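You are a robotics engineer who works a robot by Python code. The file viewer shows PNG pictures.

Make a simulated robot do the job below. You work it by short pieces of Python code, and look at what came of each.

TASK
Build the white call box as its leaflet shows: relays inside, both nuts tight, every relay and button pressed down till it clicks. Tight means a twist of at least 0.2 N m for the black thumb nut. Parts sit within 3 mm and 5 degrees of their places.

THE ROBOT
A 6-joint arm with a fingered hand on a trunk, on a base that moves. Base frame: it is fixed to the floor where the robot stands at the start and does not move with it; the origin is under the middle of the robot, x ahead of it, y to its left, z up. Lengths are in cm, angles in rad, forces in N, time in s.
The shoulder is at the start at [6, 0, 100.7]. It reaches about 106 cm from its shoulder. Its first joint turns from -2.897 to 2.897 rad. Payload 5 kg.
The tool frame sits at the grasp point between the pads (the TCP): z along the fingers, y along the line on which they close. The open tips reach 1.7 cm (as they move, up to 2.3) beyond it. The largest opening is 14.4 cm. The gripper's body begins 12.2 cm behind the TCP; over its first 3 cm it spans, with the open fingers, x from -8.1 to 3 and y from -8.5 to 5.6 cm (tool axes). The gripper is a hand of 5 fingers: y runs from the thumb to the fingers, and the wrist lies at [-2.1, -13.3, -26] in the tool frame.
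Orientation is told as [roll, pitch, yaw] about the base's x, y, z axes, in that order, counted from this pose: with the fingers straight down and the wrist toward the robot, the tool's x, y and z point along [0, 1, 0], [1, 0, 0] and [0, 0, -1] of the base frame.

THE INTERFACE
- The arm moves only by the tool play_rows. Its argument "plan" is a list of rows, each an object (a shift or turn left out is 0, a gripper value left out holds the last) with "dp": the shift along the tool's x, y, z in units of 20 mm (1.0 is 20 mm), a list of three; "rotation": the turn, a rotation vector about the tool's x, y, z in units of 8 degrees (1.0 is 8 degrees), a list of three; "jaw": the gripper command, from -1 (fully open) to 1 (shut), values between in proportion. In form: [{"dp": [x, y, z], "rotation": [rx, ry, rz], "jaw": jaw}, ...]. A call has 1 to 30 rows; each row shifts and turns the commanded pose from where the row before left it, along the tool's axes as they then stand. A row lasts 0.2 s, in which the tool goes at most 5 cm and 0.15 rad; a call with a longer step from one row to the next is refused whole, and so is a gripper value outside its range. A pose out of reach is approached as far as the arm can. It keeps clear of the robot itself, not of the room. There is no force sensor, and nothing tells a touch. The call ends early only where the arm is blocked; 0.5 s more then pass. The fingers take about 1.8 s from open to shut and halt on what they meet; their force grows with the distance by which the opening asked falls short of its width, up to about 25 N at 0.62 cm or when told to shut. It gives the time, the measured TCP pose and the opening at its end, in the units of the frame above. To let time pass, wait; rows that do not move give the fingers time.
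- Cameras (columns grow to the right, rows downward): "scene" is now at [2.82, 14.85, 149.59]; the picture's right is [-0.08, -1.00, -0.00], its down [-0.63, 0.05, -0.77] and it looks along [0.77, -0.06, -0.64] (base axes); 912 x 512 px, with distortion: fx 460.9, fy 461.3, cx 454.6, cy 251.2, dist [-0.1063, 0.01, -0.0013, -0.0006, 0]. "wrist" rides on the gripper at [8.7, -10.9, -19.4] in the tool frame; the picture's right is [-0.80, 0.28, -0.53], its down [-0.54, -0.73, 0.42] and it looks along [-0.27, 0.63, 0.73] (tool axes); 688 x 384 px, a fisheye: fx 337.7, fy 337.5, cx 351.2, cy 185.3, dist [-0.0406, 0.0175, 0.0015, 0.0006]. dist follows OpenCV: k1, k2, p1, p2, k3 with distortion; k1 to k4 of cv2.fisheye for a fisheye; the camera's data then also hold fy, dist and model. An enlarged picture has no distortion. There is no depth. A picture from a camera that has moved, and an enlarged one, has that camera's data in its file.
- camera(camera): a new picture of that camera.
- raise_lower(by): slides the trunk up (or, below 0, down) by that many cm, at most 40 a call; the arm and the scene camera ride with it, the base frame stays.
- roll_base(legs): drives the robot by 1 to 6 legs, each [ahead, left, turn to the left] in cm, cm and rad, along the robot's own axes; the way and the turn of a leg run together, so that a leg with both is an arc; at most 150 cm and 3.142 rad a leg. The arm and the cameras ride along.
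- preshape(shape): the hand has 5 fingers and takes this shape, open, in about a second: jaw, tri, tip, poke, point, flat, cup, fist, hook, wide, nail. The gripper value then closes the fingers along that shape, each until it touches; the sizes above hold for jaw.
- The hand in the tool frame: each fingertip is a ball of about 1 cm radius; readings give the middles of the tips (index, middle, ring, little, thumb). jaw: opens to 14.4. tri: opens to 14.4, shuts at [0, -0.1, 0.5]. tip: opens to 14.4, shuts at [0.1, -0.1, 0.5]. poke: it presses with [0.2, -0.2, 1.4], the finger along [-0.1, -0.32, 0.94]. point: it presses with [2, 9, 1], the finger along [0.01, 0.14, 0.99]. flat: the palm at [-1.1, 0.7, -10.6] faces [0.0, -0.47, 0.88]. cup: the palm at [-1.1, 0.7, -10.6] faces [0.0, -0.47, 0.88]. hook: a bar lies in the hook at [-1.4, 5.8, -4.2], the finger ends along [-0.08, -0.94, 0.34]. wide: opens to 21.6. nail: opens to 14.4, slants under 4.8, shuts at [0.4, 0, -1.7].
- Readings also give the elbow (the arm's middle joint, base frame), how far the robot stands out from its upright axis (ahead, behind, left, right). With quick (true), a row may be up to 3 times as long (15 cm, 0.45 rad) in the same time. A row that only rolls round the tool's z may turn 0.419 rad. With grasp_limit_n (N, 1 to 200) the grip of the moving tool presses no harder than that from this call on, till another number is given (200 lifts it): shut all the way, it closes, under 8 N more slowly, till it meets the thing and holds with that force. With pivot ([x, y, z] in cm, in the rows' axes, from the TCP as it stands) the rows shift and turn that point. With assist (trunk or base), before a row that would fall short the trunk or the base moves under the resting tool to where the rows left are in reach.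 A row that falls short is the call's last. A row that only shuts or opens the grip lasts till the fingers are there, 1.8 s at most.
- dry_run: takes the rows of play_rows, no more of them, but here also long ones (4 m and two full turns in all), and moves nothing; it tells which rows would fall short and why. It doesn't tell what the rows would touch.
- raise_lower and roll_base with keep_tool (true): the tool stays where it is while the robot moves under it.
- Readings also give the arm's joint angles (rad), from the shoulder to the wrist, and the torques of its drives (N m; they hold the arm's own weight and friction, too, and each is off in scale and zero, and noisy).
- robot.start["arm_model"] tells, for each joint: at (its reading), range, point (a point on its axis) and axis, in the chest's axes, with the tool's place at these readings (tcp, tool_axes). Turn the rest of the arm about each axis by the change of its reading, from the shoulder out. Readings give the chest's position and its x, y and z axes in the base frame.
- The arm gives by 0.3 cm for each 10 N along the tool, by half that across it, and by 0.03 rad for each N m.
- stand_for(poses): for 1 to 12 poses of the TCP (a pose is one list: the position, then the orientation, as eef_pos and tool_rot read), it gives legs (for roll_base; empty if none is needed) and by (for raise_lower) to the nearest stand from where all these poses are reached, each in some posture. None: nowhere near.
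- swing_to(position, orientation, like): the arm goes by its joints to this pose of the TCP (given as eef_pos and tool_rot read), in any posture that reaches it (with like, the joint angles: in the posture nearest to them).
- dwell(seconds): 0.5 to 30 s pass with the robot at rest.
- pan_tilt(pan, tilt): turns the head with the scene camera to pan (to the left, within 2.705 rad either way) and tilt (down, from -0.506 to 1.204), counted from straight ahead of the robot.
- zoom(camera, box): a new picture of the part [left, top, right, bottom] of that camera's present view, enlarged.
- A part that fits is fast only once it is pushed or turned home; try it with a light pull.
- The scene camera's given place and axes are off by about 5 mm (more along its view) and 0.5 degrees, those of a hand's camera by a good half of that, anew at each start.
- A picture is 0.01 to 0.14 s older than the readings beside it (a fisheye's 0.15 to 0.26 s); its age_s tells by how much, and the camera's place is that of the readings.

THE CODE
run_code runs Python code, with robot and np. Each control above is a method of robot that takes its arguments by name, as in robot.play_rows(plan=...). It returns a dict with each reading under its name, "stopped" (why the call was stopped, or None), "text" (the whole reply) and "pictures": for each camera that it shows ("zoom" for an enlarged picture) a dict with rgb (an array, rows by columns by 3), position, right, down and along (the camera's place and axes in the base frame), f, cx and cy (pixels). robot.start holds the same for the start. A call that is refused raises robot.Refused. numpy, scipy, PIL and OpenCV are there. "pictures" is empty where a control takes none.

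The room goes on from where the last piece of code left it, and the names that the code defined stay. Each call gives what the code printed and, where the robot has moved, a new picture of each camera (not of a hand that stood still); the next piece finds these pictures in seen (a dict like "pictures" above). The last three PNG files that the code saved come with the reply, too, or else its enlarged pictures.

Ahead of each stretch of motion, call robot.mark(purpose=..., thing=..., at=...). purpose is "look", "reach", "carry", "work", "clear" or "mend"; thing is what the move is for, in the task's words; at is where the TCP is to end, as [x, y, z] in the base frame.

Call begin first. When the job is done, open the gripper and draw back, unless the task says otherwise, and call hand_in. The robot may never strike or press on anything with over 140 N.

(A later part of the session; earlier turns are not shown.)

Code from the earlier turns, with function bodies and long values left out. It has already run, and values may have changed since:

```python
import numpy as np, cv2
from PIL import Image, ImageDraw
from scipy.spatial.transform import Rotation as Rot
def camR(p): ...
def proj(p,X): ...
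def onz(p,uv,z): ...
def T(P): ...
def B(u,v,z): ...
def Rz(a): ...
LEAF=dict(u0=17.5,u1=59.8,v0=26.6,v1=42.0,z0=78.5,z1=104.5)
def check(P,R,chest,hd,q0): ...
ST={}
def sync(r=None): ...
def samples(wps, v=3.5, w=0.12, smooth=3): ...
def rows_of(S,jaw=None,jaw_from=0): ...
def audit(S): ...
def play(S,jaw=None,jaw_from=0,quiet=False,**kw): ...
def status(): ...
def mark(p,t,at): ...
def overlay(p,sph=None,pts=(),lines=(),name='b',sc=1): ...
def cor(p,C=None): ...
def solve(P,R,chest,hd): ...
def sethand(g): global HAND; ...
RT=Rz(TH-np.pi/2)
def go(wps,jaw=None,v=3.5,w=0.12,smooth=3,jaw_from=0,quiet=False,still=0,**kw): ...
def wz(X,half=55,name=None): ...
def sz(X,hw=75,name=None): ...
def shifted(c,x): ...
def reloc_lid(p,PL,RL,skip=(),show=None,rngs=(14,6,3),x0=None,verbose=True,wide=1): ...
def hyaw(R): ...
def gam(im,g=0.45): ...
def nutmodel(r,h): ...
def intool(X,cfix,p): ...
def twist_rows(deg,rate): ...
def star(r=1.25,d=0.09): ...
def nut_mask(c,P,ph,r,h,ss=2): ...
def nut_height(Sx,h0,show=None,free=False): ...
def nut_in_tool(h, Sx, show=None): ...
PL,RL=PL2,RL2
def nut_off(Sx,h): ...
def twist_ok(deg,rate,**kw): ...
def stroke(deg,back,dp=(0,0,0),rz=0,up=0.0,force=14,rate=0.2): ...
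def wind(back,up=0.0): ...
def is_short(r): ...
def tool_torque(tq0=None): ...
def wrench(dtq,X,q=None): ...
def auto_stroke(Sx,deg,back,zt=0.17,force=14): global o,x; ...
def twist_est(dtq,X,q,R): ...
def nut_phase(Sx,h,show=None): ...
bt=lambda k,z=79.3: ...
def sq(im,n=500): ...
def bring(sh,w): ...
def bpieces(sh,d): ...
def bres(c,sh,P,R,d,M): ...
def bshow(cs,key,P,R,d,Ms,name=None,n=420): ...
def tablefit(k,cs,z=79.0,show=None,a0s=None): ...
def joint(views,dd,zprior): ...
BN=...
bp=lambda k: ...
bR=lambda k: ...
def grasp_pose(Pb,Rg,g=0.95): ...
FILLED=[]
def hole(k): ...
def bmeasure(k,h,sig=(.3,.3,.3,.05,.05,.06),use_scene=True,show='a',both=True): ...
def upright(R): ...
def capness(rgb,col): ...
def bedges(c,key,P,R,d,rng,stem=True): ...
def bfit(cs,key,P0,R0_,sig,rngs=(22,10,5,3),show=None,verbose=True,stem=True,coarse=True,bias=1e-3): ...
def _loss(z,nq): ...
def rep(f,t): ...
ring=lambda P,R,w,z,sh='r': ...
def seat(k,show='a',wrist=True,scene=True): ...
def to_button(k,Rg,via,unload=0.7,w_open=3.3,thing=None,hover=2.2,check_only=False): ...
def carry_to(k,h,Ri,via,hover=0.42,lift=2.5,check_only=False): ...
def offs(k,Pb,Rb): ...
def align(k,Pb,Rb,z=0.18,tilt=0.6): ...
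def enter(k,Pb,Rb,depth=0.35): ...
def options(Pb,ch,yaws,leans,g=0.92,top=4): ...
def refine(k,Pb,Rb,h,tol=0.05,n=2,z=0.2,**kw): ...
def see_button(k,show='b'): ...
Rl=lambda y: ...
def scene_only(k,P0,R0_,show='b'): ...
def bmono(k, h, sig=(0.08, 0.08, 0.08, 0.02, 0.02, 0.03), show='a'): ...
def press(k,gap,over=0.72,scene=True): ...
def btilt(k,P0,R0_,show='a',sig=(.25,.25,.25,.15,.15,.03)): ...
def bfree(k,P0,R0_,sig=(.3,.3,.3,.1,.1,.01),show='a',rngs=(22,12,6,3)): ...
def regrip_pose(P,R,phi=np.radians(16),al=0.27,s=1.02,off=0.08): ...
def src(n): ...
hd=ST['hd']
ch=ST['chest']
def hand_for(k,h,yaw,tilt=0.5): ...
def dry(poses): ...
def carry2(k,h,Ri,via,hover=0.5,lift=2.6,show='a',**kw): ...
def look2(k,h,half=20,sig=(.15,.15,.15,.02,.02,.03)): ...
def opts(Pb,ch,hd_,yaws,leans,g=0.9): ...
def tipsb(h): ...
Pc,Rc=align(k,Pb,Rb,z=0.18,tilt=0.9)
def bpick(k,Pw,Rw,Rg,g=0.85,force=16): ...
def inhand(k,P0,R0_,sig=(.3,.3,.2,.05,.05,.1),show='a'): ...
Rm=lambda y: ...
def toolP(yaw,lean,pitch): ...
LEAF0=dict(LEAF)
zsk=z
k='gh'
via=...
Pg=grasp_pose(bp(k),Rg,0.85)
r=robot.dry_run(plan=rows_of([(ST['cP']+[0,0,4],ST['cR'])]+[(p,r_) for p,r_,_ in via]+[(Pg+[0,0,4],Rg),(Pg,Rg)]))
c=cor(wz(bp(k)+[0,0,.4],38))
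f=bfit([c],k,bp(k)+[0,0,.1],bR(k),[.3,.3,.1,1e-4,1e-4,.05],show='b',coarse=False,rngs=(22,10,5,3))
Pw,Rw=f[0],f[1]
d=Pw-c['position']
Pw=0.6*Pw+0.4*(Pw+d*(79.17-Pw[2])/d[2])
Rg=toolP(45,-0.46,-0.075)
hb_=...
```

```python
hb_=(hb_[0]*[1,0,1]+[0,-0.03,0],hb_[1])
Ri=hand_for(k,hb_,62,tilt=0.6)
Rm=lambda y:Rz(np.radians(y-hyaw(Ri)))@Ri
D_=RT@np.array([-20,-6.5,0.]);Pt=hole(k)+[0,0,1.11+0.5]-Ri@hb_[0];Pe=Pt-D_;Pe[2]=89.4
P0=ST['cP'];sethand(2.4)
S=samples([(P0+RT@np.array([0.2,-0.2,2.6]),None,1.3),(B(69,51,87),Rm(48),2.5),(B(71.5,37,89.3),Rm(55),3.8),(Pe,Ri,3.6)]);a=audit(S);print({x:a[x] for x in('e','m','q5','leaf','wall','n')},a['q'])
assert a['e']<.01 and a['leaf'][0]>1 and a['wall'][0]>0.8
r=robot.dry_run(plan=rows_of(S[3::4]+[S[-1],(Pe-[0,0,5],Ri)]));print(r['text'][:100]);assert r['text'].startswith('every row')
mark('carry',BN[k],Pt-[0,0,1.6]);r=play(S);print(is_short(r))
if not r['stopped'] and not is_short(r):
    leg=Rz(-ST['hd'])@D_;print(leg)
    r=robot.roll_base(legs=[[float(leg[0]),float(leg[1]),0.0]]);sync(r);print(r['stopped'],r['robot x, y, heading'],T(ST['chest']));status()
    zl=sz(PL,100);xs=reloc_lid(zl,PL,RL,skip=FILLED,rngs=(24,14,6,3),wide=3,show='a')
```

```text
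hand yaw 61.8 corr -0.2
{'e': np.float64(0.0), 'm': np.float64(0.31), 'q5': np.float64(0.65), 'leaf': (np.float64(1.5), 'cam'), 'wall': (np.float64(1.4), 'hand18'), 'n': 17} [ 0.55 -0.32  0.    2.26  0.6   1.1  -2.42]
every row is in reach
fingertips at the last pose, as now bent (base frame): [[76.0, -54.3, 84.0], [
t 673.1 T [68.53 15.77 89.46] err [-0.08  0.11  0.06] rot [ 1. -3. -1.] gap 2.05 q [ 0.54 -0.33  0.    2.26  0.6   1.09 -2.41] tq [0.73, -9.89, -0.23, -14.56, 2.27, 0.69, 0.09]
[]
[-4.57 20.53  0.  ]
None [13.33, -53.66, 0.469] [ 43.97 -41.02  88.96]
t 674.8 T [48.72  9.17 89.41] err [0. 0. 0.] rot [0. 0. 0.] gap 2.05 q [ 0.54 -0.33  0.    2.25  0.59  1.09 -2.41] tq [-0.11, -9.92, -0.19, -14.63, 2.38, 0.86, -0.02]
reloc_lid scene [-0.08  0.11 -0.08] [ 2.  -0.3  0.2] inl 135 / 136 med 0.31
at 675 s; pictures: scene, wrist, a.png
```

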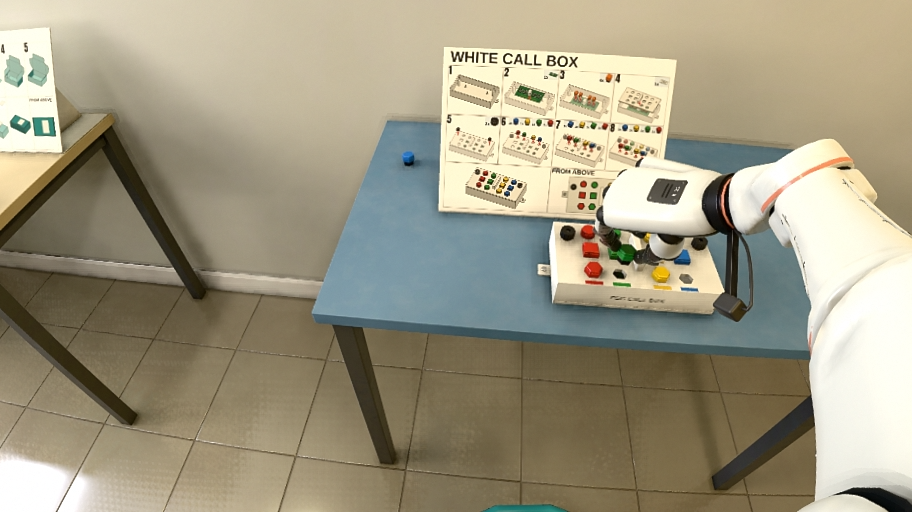

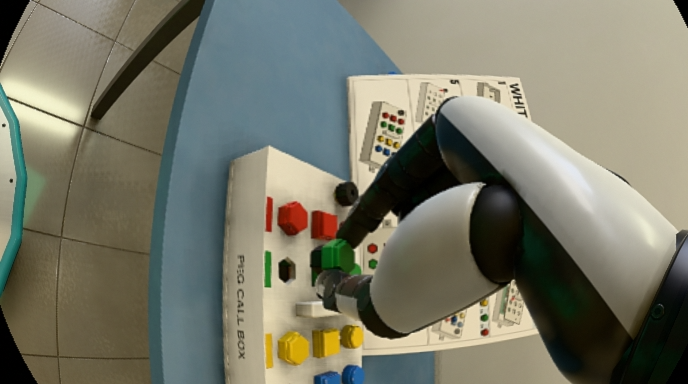

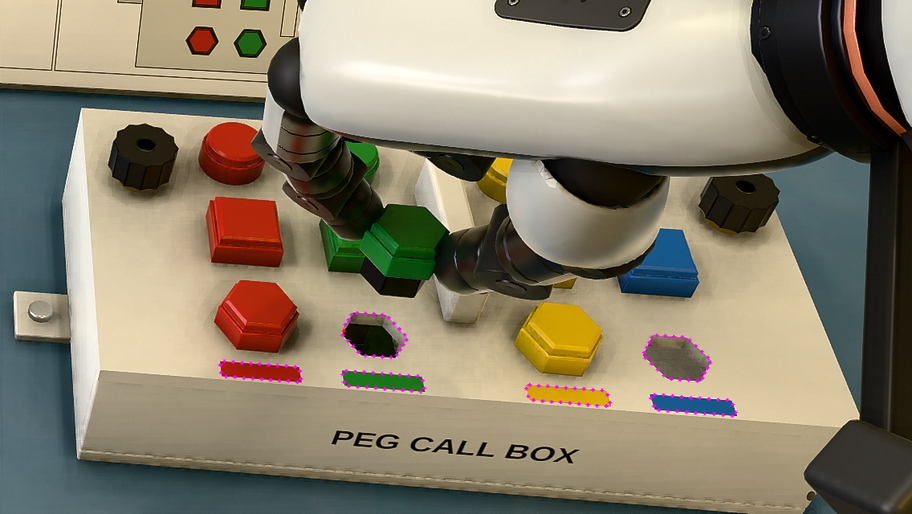

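```python
Pb,Rb,h=bmeasure(k,hb_,show='b');print(h[0],tipsb(h))
o=offs(k,Pb,Rb);assert np.hypot(o[0],o[1])<1.2
Pc,Rc=align(k,Pb,Rb,z=0.4,tilt=0.7)
go([(Pc+[0,0,1.3],Rc,1.5),(Pc,Rc,0.7)],still=3);print(is_short(ST['r']))
Pb,Rb,h=bmeasure(k,h);print(h[0],tipsb(h))
```

```text
reloc_lid wrist [-0.06 -0.41  0.  ] [ 0.   0.6 -5.4] inl 116 / 118 med 0.31
gh at [48.39  8.57 88.52] ang [-2.08 -2.27 -3.17] [(50, 81, 0.87)] sd [0.07 0.06 0.07] [1.2 0.9 1.7] bias [-0.]
   wrist stem end vs hole [-0.43 -1.23  4.19] tilt/yaw [-2.  -2.4 -3.4]
reloc_lid scene [-0.08  0.01 -0.04] [ 0.4 -0.1  0.2] inl 135 / 136 med 0.33
gh at [48.38  8.53 88.55] ang [-2.14  0.08 -0.72] [(68, 120, 0.82), (37, 62, 0.92)] sd [0.02 0.01 0.01] [0.4 0.3 0.6] bias [-0.  0.]
   both  stem end vs hole [-0.48 -1.27  4.22] tilt/yaw [-2.2 -0.  -1. ]
[ 0.8  -0.33  0.62] [array([0.69, 2.18, 0.52]), array([ 0.54, -1.79,  0.37])]
Traceback (most recent call last):
  File "code272", line 3, in <module>
    o=offs(k,Pb,Rb);assert np.hypot(o[0],o[1])<1.2
                           ^^^^^^^^^^^^^^^^^^^^^^^
AssertionError
at 675 s; pictures: b.png
```

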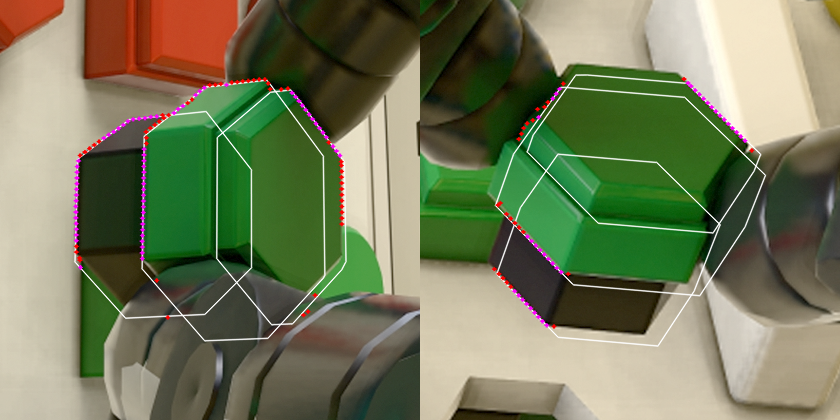

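```python
def bstereo(k,h,sig=(.12,.12,.12,.03,.03,.04),show='a',rngs=(10,5,3)):
    P0=ST['P']+ST['R']@h[0];R0_=ST['R']@h[1]
    wl=wz(PL*0.45+0.55*hole(k),150);xw=reloc_lid(wl,PL,RL,skip=FILLED)
    w=wz(P0,36);c0=cor(w);cw=shifted(c0,xw);Q=camR(cw)@camR(c0).T
    P0=cw['position']+Q@(P0-c0['position']);R0_=Q@R0_
    def rep(f,t): print('  ',t,np.round(offs(k,f[0],f[1]),3),'tilt/yaw',np.round(Rot.from_matrix(RL.T@f[1]).as_euler('xyz',degrees=True),1))
    rep((P0,R0_),'grip ')
    f=bfit([cw],k,P0,R0_,[.06,.06,.06,.02,.02,.03],coarse=False,rngs=rngs);rep(f,'wrist')
    zl=sz(PL,110);xs=reloc_lid(zl,PL,RL,skip=FILLED);cz=shifted(cor(sz(P0,16)),xs)
    f2=bfit([cw,cz],k,f[0],f[1],sig,coarse=False,rngs=(14,8,4,3),show=show);rep(f2,'both ')
    hh=(intool(f2[0],cw,w),ST['R'].T@Q.T@f2[1]);print('   in tool',hh[0],tipsb(hh))
    return f2[0],f2[1],hh
Pb,Rb,h=bstereo(k,hb_)
```

```text
reloc_lid wrist [-0.06 -0.4   0.  ] [ 0.1  0.7 -5.5] inl 119 / 120 med 0.32
   grip  [-0.33 -0.22  3.74] tilt/yaw [ 0.8 -0.1  0.3]
gh at [48.47  9.53 88.11] ang [-0.87 -0.4  -0.87] [(16, 31, 1.13)] sd [0.06 0.04 0.05] [1.4 1.  1.4] bias [0.]
   wrist [-0.38 -0.24  3.79] tilt/yaw [-0.9 -0.5 -1.2]
reloc_lid scene [-0.07  0.01 -0.04] [ 0.3 -0.1  0.1] inl 134 / 136 med 0.3
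gh at [48.36  8.94 88.33] ang [-0.27  1.7  -0.26] [(17, 63, 3.82), (90, 128, 0.26)] sd [0.01 0.01 0.01] [0.4 0.3 0.5] bias [0. 0.]
   both  [-0.53 -0.82  4.  ] tilt/yaw [-0.3  1.6 -0.6]
   in tool [ 0.59 -0.14  0.97] [array([0.35, 2.  , 0.64]), array([ 0.2 , -1.97,  0.64])]
at 675 s; pictures: a.png
```

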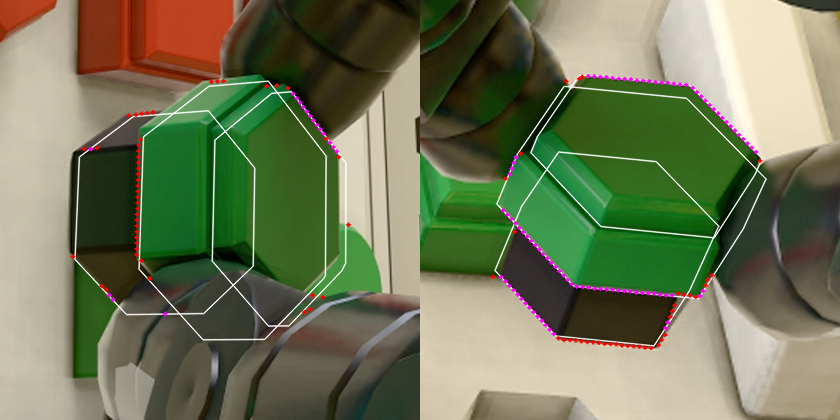

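```python
P0=ST['P']+ST['R']@hb_[0];R0_=ST['R']@hb_[1]
w=wz(P0,36);c0=cor(w);c2=dict(c0);c2['rgb']=gam(c0['rgb'],.6)
overlay(c2,lines=[ring(P0,R0_,2.0,-1.11,'h'),ring(P0,R0_,2.5,0,'h'),ring(P0,R0_,2.5,0.9,'h'),ring(P0,R0_,1.98,1.303,'h')],name='a',sc=1.3)
wl=wz(PL*0.45+0.55*hole(k),150);xw=reloc_lid(wl,PL,RL,skip=FILLED,show='b')
print(ST['r']['fingertips'][0],ST['r']['fingertips'][4],w['position'],ST['P']+ST['R']@np.array([8.7,-10.9,-19.4]))
```

```text
reloc_lid wrist [-0.06 -0.4   0.  ] [ 0.1  0.7 -5.5] inl 119 / 120 med 0.32
[0.02, 1.88, 0.62] [0.09, -2.09, 0.44] [ 44.85 -49.7  102.37] [ 44.83 -49.82 102.4 ]
at 675 s; pictures: a.png, b.png
```

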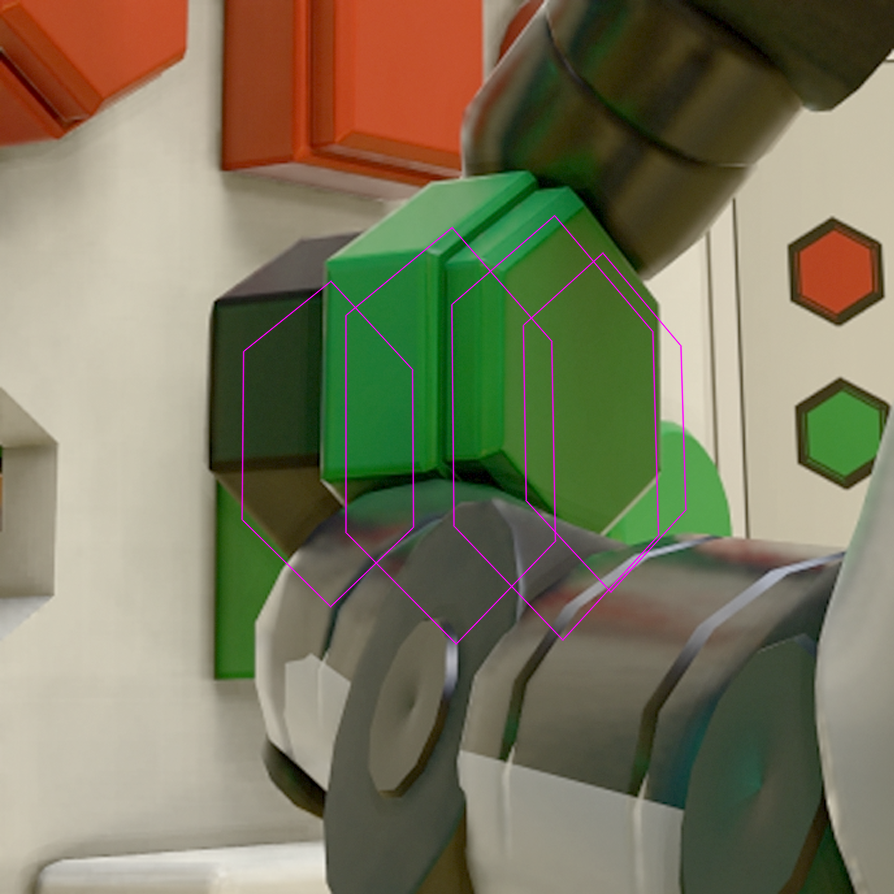

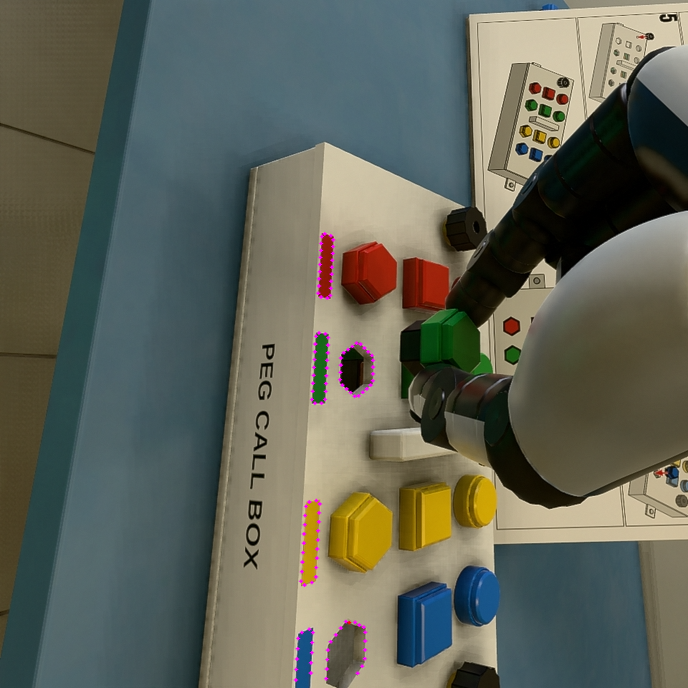

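```python
Pb,Rb,h=bstereo(k,(np.array([0.64,-0.03,1.01]),hb_[1]))
```

```text
reloc_lid wrist [-0.06 -0.4   0.  ] [ 0.1  0.7 -5.5] inl 119 / 120 med 0.32
   grip  [-0.61 -0.77  3.95] tilt/yaw [ 0.8 -0.1  0.3]
gh at [48.3   8.88 88.29] ang [-2.02 -0.46 -1.66] [(84, 119, 0.55)] sd [0.05 0.03 0.04] [0.4 0.3 0.6] bias [-0.]
   wrist [-0.55 -0.92  3.96] tilt/yaw [-2.  -0.6 -1.9]
reloc_lid scene [-0.07  0.01 -0.04] [ 0.3 -0.1  0.1] inl 134 / 136 med 0.3
gh at [48.37  8.91 88.34] ang [-1.14  0.98 -1.15] [(16, 65, 4.25), (98, 130, 0.39)] sd [0.02 0.01 0.01] [0.4 0.3 0.5] bias [-0. -0.]
   both  [-0.51 -0.87  4.02] tilt/yaw [-1.2  0.9 -1.4]
   in tool [ 0.61 -0.16  0.95] [array([0.37, 2.01, 0.66]), array([ 0.22, -1.96,  0.6 ])]
at 675 s; pictures: a.png
```

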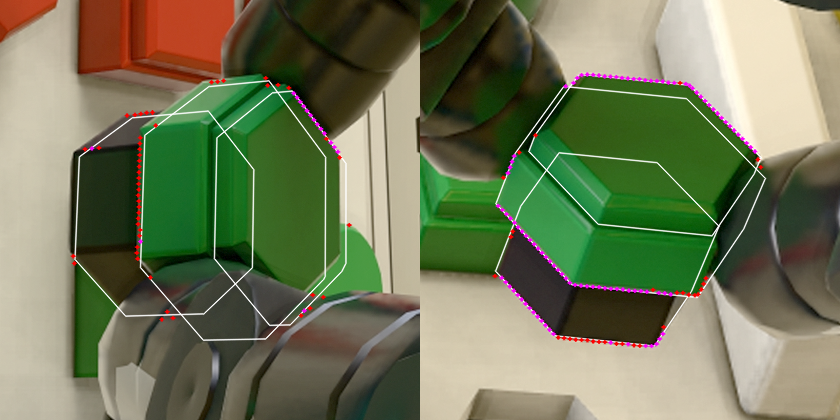

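```python
Pb=Pb+RL@np.array([-0.02,-0.01,-0.02])
Pc,Rc=align(k,Pb,Rb,z=0.38,tilt=0.7)
mark('carry',BN[k],Pc-[0,0,1.0])
go([(Pc+[0,0,1.4],Rc,1.5),(Pc,Rc,0.7)],still=3);print(is_short(ST['r']))
Pb,Rb,h=bstereo(k,(np.array([0.63,-0.1,0.98]),h[1]))
```

```text
t 676.7 T [49.01 10.02 85.86] err [-0.08  0.19  0.06] rot [1. 4. 3.] gap 2.05 q [ 0.55 -0.26  0.    2.29  0.68  1.04 -2.54] tq [0.21, -10.69, -0.22, -13.13, 1.95, 0.99, 0.05]
[]
reloc_lid wrist [-0.09 -0.02  0.04] [ 3.9 -0.2 -0.4] inl 95 / 95 med 0.38
   grip  [-0.    0.1   0.28] tilt/yaw [-0.7  0.8  0.2]
gh at [48.95  9.94 84.66] ang [-1.42  1.14  1.33] [(65, 97, 0.66)] sd [0.04 0.03 0.04] [0.6 0.5 0.9] bias [0.]
   wrist [0.08 0.15 0.33] tilt/yaw [-1.4  1.1  1. ]
reloc_lid scene [-0.03 -0.   -0.01] [ 0.2 -0.1  0.1] inl 121 / 122 med 0.35
gh at [48.92 10.12 84.51] ang [-1.57 -0.25 -0.46] [(59, 106, 0.93), (70, 97, 0.61)] sd [0.02 0.01 0.01] [0.4 0.3 0.6] bias [0. 0.]
   both  [0.08 0.33 0.18] tilt/yaw [-1.6 -0.3 -0.7]
   in tool [ 0.45 -0.04  1.19] [array([0.11, 1.87, 0.84]), array([-0.03, -2.1 ,  0.68])]
at 677 s; pictures: scene, wrist, a.png
```

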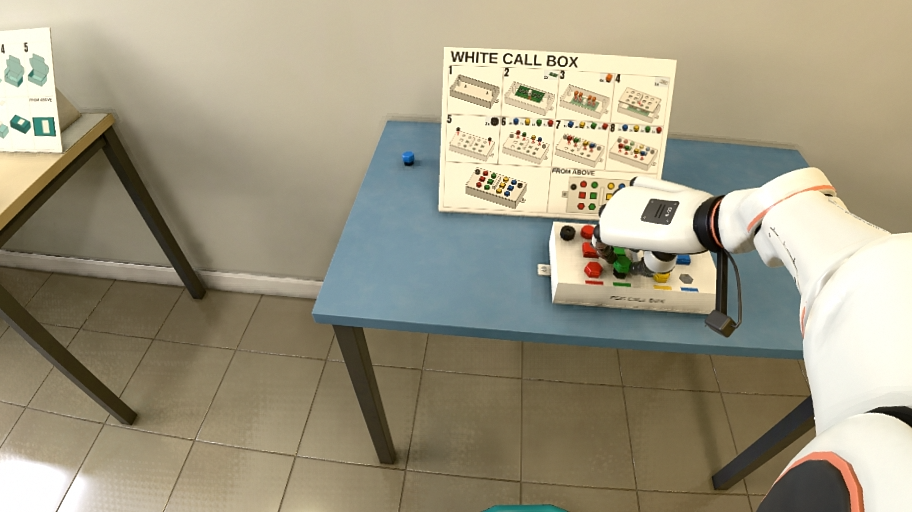

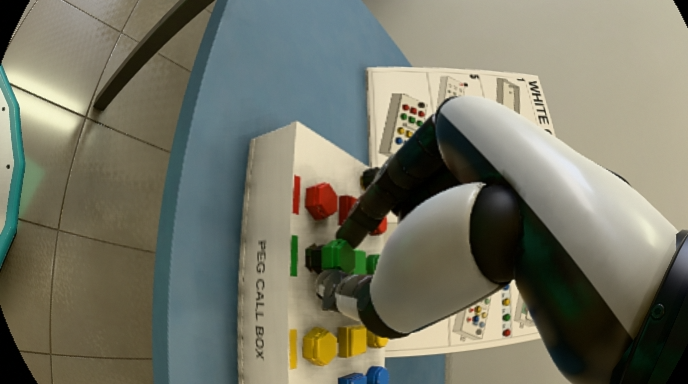

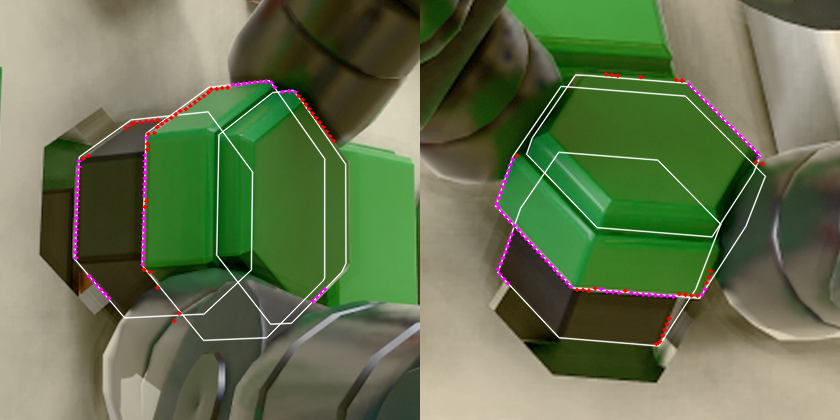

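```python
def views(k,hw=22,hs=12):
    wl=wz(PL*0.45+0.55*hole(k),150);xw=reloc_lid(wl,PL,RL,skip=FILLED);w=wz(hole(k)+[0,0,0.4],hw);cw=shifted(cor(w),xw)
    zl=sz(PL,110);xs=reloc_lid(zl,PL,RL,skip=FILLED);cz=shifted(cor(sz(hole(k)+[0,0,0.4],hs)),xs)
    return cw,cz
def crop(c,X,half,size=900,g=0.55):
    m=proj(c,X);s=np.linalg.norm(proj(c,X+half*camR(c)[:,0])-m);kk=size/2/s
    M=np.array([[kk,0,size/2-kk*m[0]],[0,kk,size/2-kk*m[1]]]);o=dict(c);o['rgb']=gam(cv2.warpAffine(c['rgb'],M,(size,size),flags=cv2.INTER_CUBIC),g)
    o['f']=c['f']*kk;o['cx']=c['cx']*kk+M[0,2];o['cy']=c['cy']*kk+M[1,2];o.pop('fy',None);return o
cw,cz=views(k)
A_=crop(cw,hole(k)+[0,0,0.3],1.8);B_=crop(cz,hole(k)+[0,0,0.3],1.8)
for c_,n in ((A_,'a'),(B_,'b')):
    overlay(c_,pts=ring(hole(k),RL,2.08,0,'h')+ring(Pb,Rb,2.0,-1.11,'h'),name=n)
    print(n,'hole',np.round(proj(c_,np.array(ring(hole(k),RL,2.08,0,'h')))[:6]).tolist());print(n,'stem',np.round(proj(c_,np.array(ring(Pb,Rb,2.0,-1.11,'h')))[:6]).tolist())
print([np.round(RL.T@(p-hole(k)),2).tolist() for p in ring(hole(k),RL,2.08,0,'h')[:6]])
```

```text
reloc_lid wrist [-0.09 -0.02  0.04] [ 3.9 -0.2 -0.4] inl 95 / 95 med 0.38
reloc_lid scene [-0.03 -0.   -0.01] [ 0.2 -0.1  0.1] inl 121 / 122 med 0.33
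a hole [[541.0, 627.0], [548.0, 334.0], [401.0, 156.0], [232.0, 273.0], [218.0, 587.0], [380.0, 764.0]]
a stem [[612.0, 647.0], [619.0, 366.0], [485.0, 194.0], [333.0, 302.0], [321.0, 602.0], [466.0, 774.0]]
b hole [[543.0, 319.0], [241.0, 296.0], [125.0, 476.0], [315.0, 684.0], [624.0, 707.0], [736.0, 523.0]]
b stem [[560.0, 243.0], [268.0, 219.0], [155.0, 385.0], [337.0, 579.0], [634.0, 604.0], [744.0, 433.0]]
[[0.6, 1.04, -0.0], [-0.6, 1.04, 0.0], [-1.2, -0.0, -0.0], [-0.6, -1.04, 0.0], [0.6, -1.04, -0.0], [1.2, 0.0, 0.0]]
at 677 s; pictures: a.png, b.png
```

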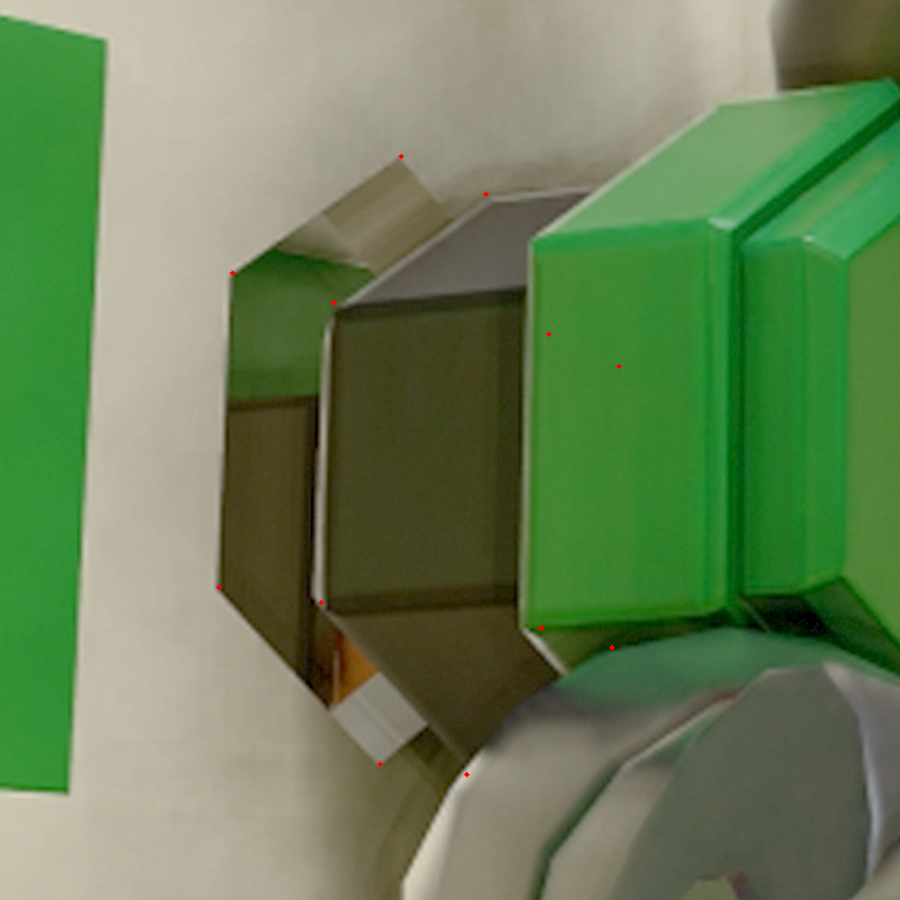

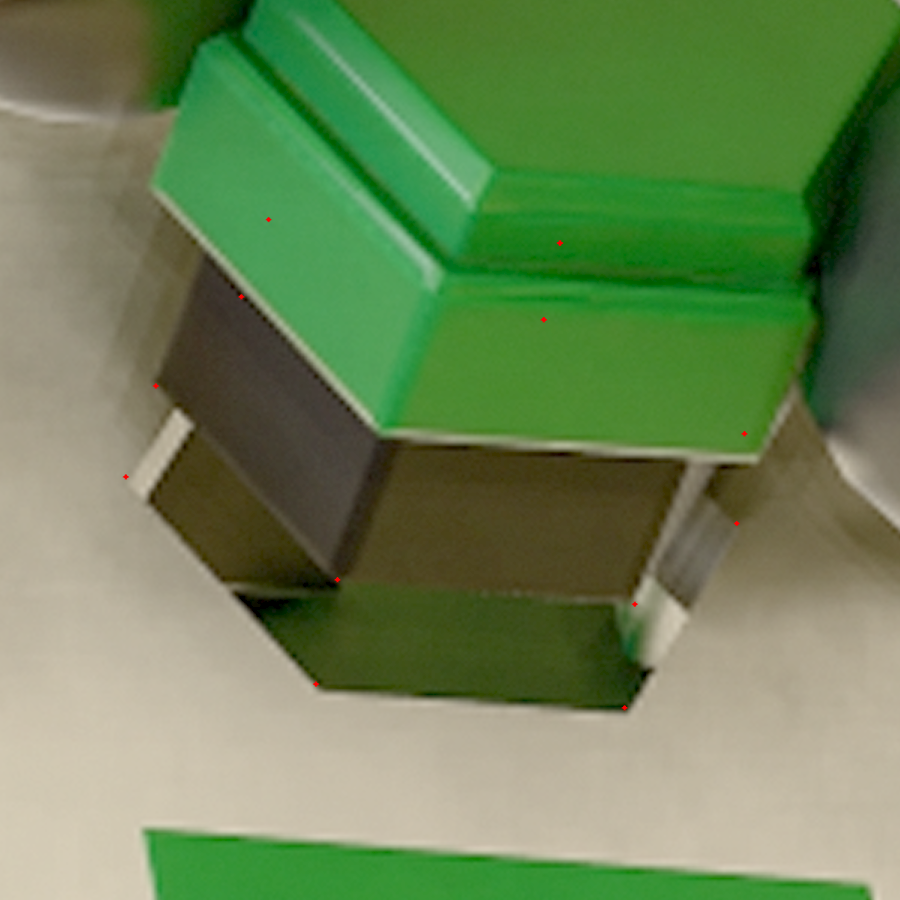

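```python
Pb=Pb+RL@np.array([0.012,-0.04,0.035])
Pc,Rc=align(k,Pb,Rb,z=0.19,tilt=0.7)
go([(Pc,Rc,0.2)],still=3,smooth=1)
Pb,Rb,h=bstereo(k,h,show='c')
def corners(k,Pb,Rb):
    cw,cz=views(k);ims=[]
    for c_ in (cw,cz):
        A_=crop(c_,hole(k)+[0,0,0.3],1.8,size=700);ims.append(overlay(A_,pts=ring(hole(k),RL,2.08,0,k[1])+ring(Pb,Rb,2.0,-1.11,k[1]),name=None))
    Image.fromarray(np.hstack(ims)).save('a.png')
corners(k,Pb,Rb)
```

```text
t 678.4 T [48.84  9.78 85.78] err [-0.03  0.31  0.01] rot [-4.  4. -2.] gap 2.24 q [ 0.56 -0.27  0.    2.31  0.7   1.04 -2.58] tq [-0.31, -10.31, -0.34, -12.67, 1.96, 0.93, 0.12]
reloc_lid wrist [-0.02 -0.2  -0.05] [-0.1 -1.1 -1.3] inl 94 / 94 med 0.33
   grip  [-0.14  0.04  0.21] tilt/yaw [-0.6 -0.5 -0.5]
gh at [48.69  9.77 84.49] ang [-0.08 -2.11  0.59] [(38, 49, 0.27)] sd [0.06 0.04 0.05] [0.5 0.4 1. ] bias [0.]
   wrist [-0.12  0.01  0.17] tilt/yaw [-0.1 -2.2  0.3]
reloc_lid scene [-0.04 -0.   -0.01] [ 0.2 -0.1  0.1] inl 121 / 121 med 0.35
gh at [48.94  9.88 84.42] ang [-0.33 -0.49  3.47] [(52, 86, 0.45), (65, 90, 0.48)] sd [0.02 0.01 0.01] [0.3 0.4 0.6] bias [-0. -0.]
   both  [0.1  0.12 0.09] tilt/yaw [-0.4 -0.6  3.2]
   in tool [ 0.35 -0.23  1.36] [array([-0.15,  2.08,  1.03]), array([-0.11, -2.  ,  0.86])]
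reloc_lid wrist [-0.02 -0.2  -0.05] [-0.1 -1.1 -1.3] inl 94 / 95 med 0.34
reloc_lid scene [-0.04 -0.   -0.01] [ 0.2 -0.1  0. ] inl 120 / 120 med 0.35
at 678 s; pictures: scene, wrist, c.png, a.png
```

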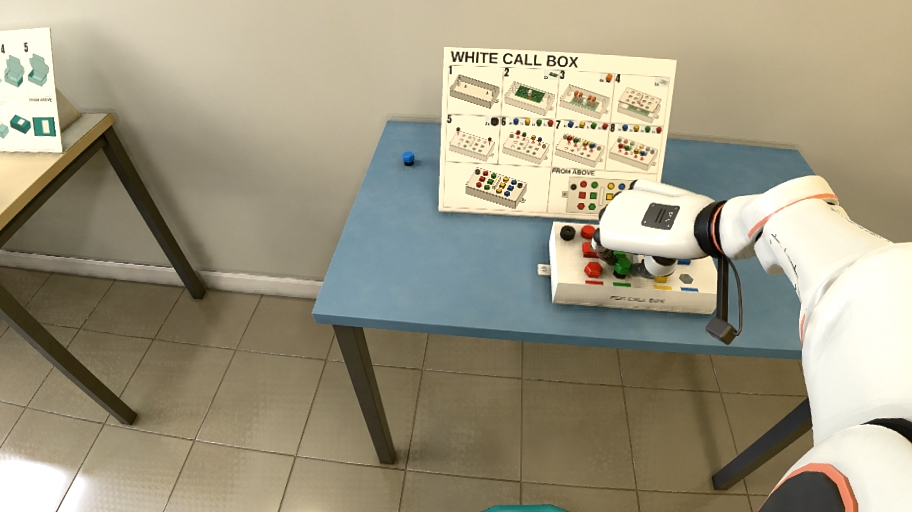

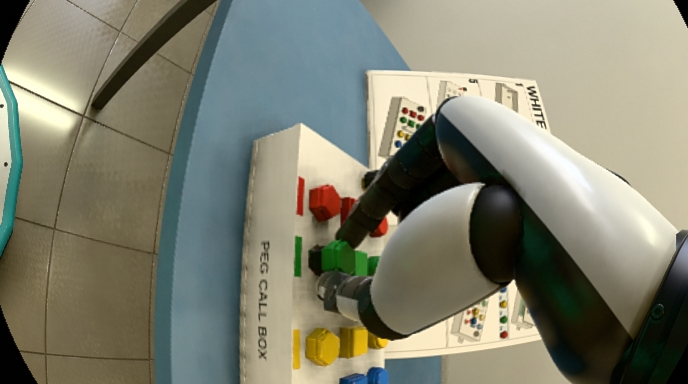

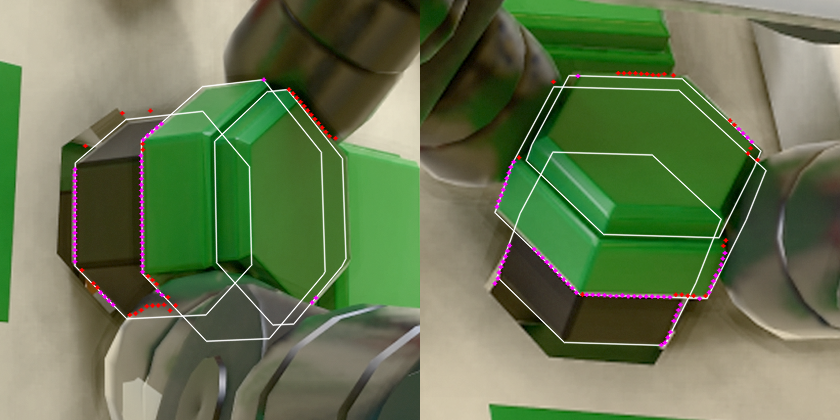

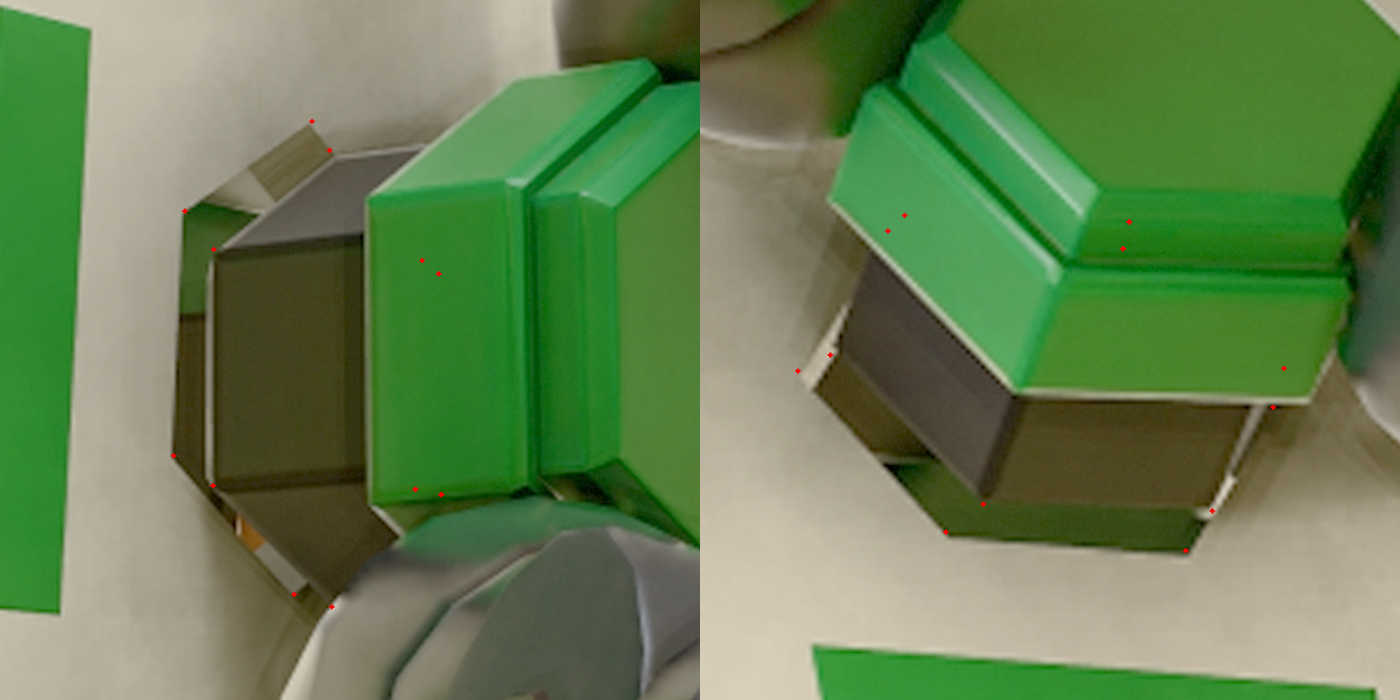

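```python
print(ST['r']['fingertips'][0],ST['r']['fingertips'][4])
Pb=Pb+RL@np.array([0.01,0.0,0.035])
Pc,Rc=align(k,Pb,Rb,z=0.15,tilt=0.0)
go([(Pc,Rc,0.2)],still=3,smooth=1)
print(ST['r']['fingertips'][0],ST['r']['fingertips'][4])
Pb,Rb,h=bstereo(k,(np.array([0.38,-0.15,1.3]),h[1]),show='c',rngs=(16,8,4,3))
corners(k,Pb,Rb)
```

```text
[0.07, 1.91, 0.51] [-0.02, -2.17, 0.43]
t 679.2 T [48.8   9.74 85.76] err [ 0.08  0.26 -0.03] rot [5. 6. 1.] gap 2.3 q [ 0.55 -0.29  0.    2.33  0.73  0.99 -2.52] tq [-0.01, -9.45, -0.29, -12.62, 2.02, 0.96, 0.04]
[0.09, 1.71, 0.49] [0.13, -2.2, 0.27]
reloc_lid wrist [-0.06 -0.11  0.02] [ 2.  -0.7 -0.9] inl 93 / 93 med 0.35
   grip  [-0.04  0.13  0.05] tilt/yaw [-0.3 -0.   0.2]
gh at [48.89  9.88 84.43] ang [ 0.85 -0.73 -0.87] [(62, 108, 0.81)] sd [0.03 0.02 0.02] [0.5 0.5 0.8] bias [0.]
   wrist [0.06 0.14 0.1 ] tilt/yaw [ 0.8 -0.8 -1.2]
reloc_lid scene [-0.04 -0.   -0.01] [ 0.2 -0.1  0.1] inl 119 / 120 med 0.33
gh at [48.88  9.82 84.47] ang [ 1.04 -0.8  -0.46] [(55, 101, 0.83), (38, 103, 1.95)] sd [0.02 0.01 0.02] [0.5 0.4 0.7] bias [0. 0.]
   both  [0.05 0.08 0.15] tilt/yaw [ 1.  -0.9 -0.8]
   in tool [ 0.37 -0.24  1.19] [array([-0.06,  1.89,  0.89]), array([-0.19, -2.02,  0.78])]
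reloc_lid wrist [-0.06 -0.11  0.02] [ 2.1 -0.7 -0.9] inl 93 / 93 med 0.35
reloc_lid scene [-0.04 -0.   -0.01] [ 0.2 -0.1  0.1] inl 119 / 120 med 0.33
at 679 s; pictures: scene, wrist, c.png, a.png
```

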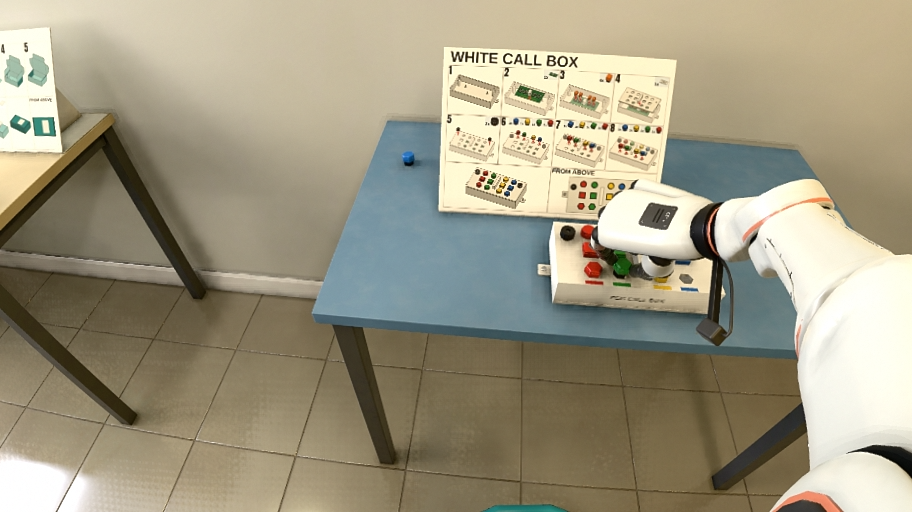

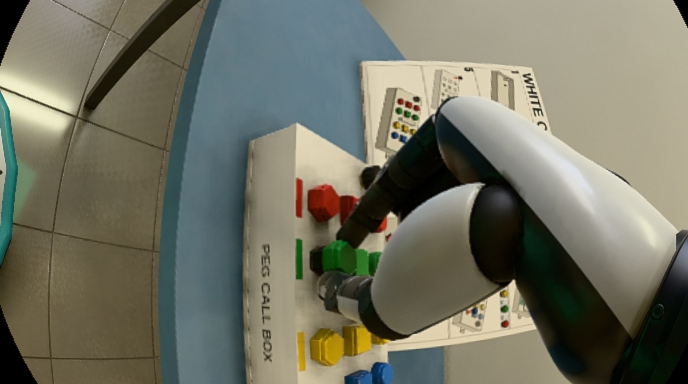

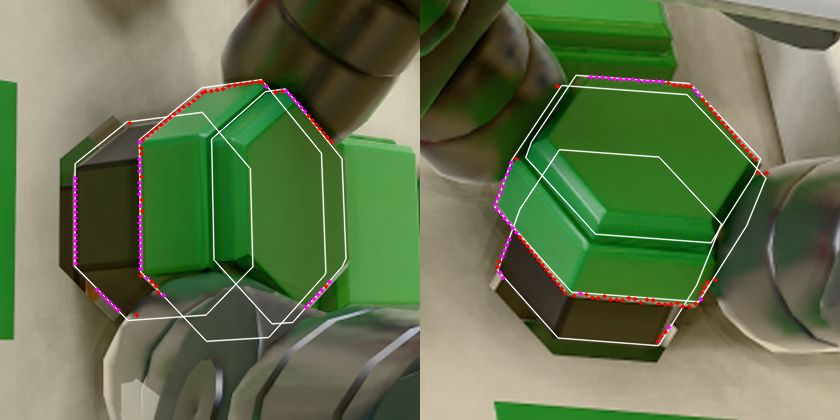

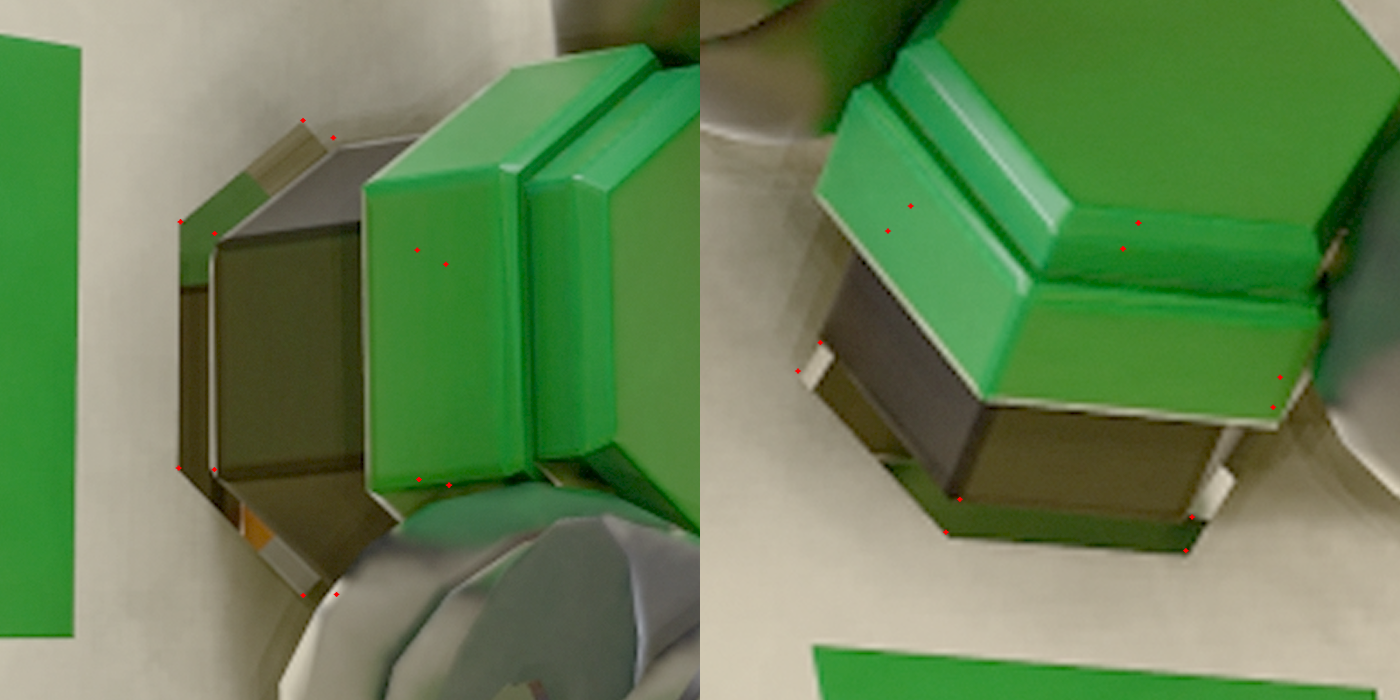

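```python
go([(ST['cP']+RL@np.array([-0.05,-0.16,0.0]),None,0.2)],still=3,smooth=1)
print(ST['r']['fingertips'][0],ST['r']['fingertips'][4])
Pb,Rb,h=bstereo(k,(np.array([0.35,-0.2,1.27]),h[1]),show='c',rngs=(16,8,4,3))
corners(k,Pb,Rb)
```

```text
t 680.1 T [48.81  9.51 85.75] err [ 0.04  0.19 -0.04] rot [5. 6. 1.] gap 2.31 q [ 0.55 -0.3   0.    2.34  0.73  0.99 -2.52] tq [-0.1, -9.33, -0.28, -12.94, 1.81, 1.29, 0.17]
[0.09, 1.71, 0.49] [0.13, -2.2, 0.27]
reloc_lid wrist [-0.03 -0.21  0.08] [ 1.1 -1.  -0.7] inl 86 / 88 med 0.34
   grip  [-0.05 -0.05  0.08] tilt/yaw [ 1.  -0.9 -0.8]
gh at [48.78  9.67 84.4 ] ang [ 0.31 -0.13 -2.65] [(68, 113, 1.03)] sd [0.04 0.02 0.03] [0.5 0.4 0.9] bias [0.]
   wrist [-0.06 -0.09  0.07] tilt/yaw [ 0.3 -0.2 -2.9]
reloc_lid scene [-0.04 -0.   -0.02] [ 0.2 -0.1  0. ] inl 117 / 117 med 0.35
gh at [48.79  9.61 84.44] ang [ 1.06  0.07 -2.61] [(59, 108, 0.97), (74, 134, 0.92)] sd [0.02 0.01 0.01] [0.3 0.3 0.5] bias [0. 0.]
   both  [-0.06 -0.13  0.12] tilt/yaw [ 1.   0.  -2.9]
   in tool [ 0.39 -0.24  1.21] [array([-0.05,  1.9 ,  0.89]), array([-0.19, -2.01,  0.84])]
reloc_lid wrist [-0.03 -0.1   0.02] [ 6.3 -0.5 -0. ] inl 89 / 91 med 0.37
reloc_lid scene [-0.04 -0.   -0.02] [ 0.2 -0.1  0. ] inl 117 / 117 med 0.35
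at 680 s; pictures: scene, wrist, c.png, a.png
```

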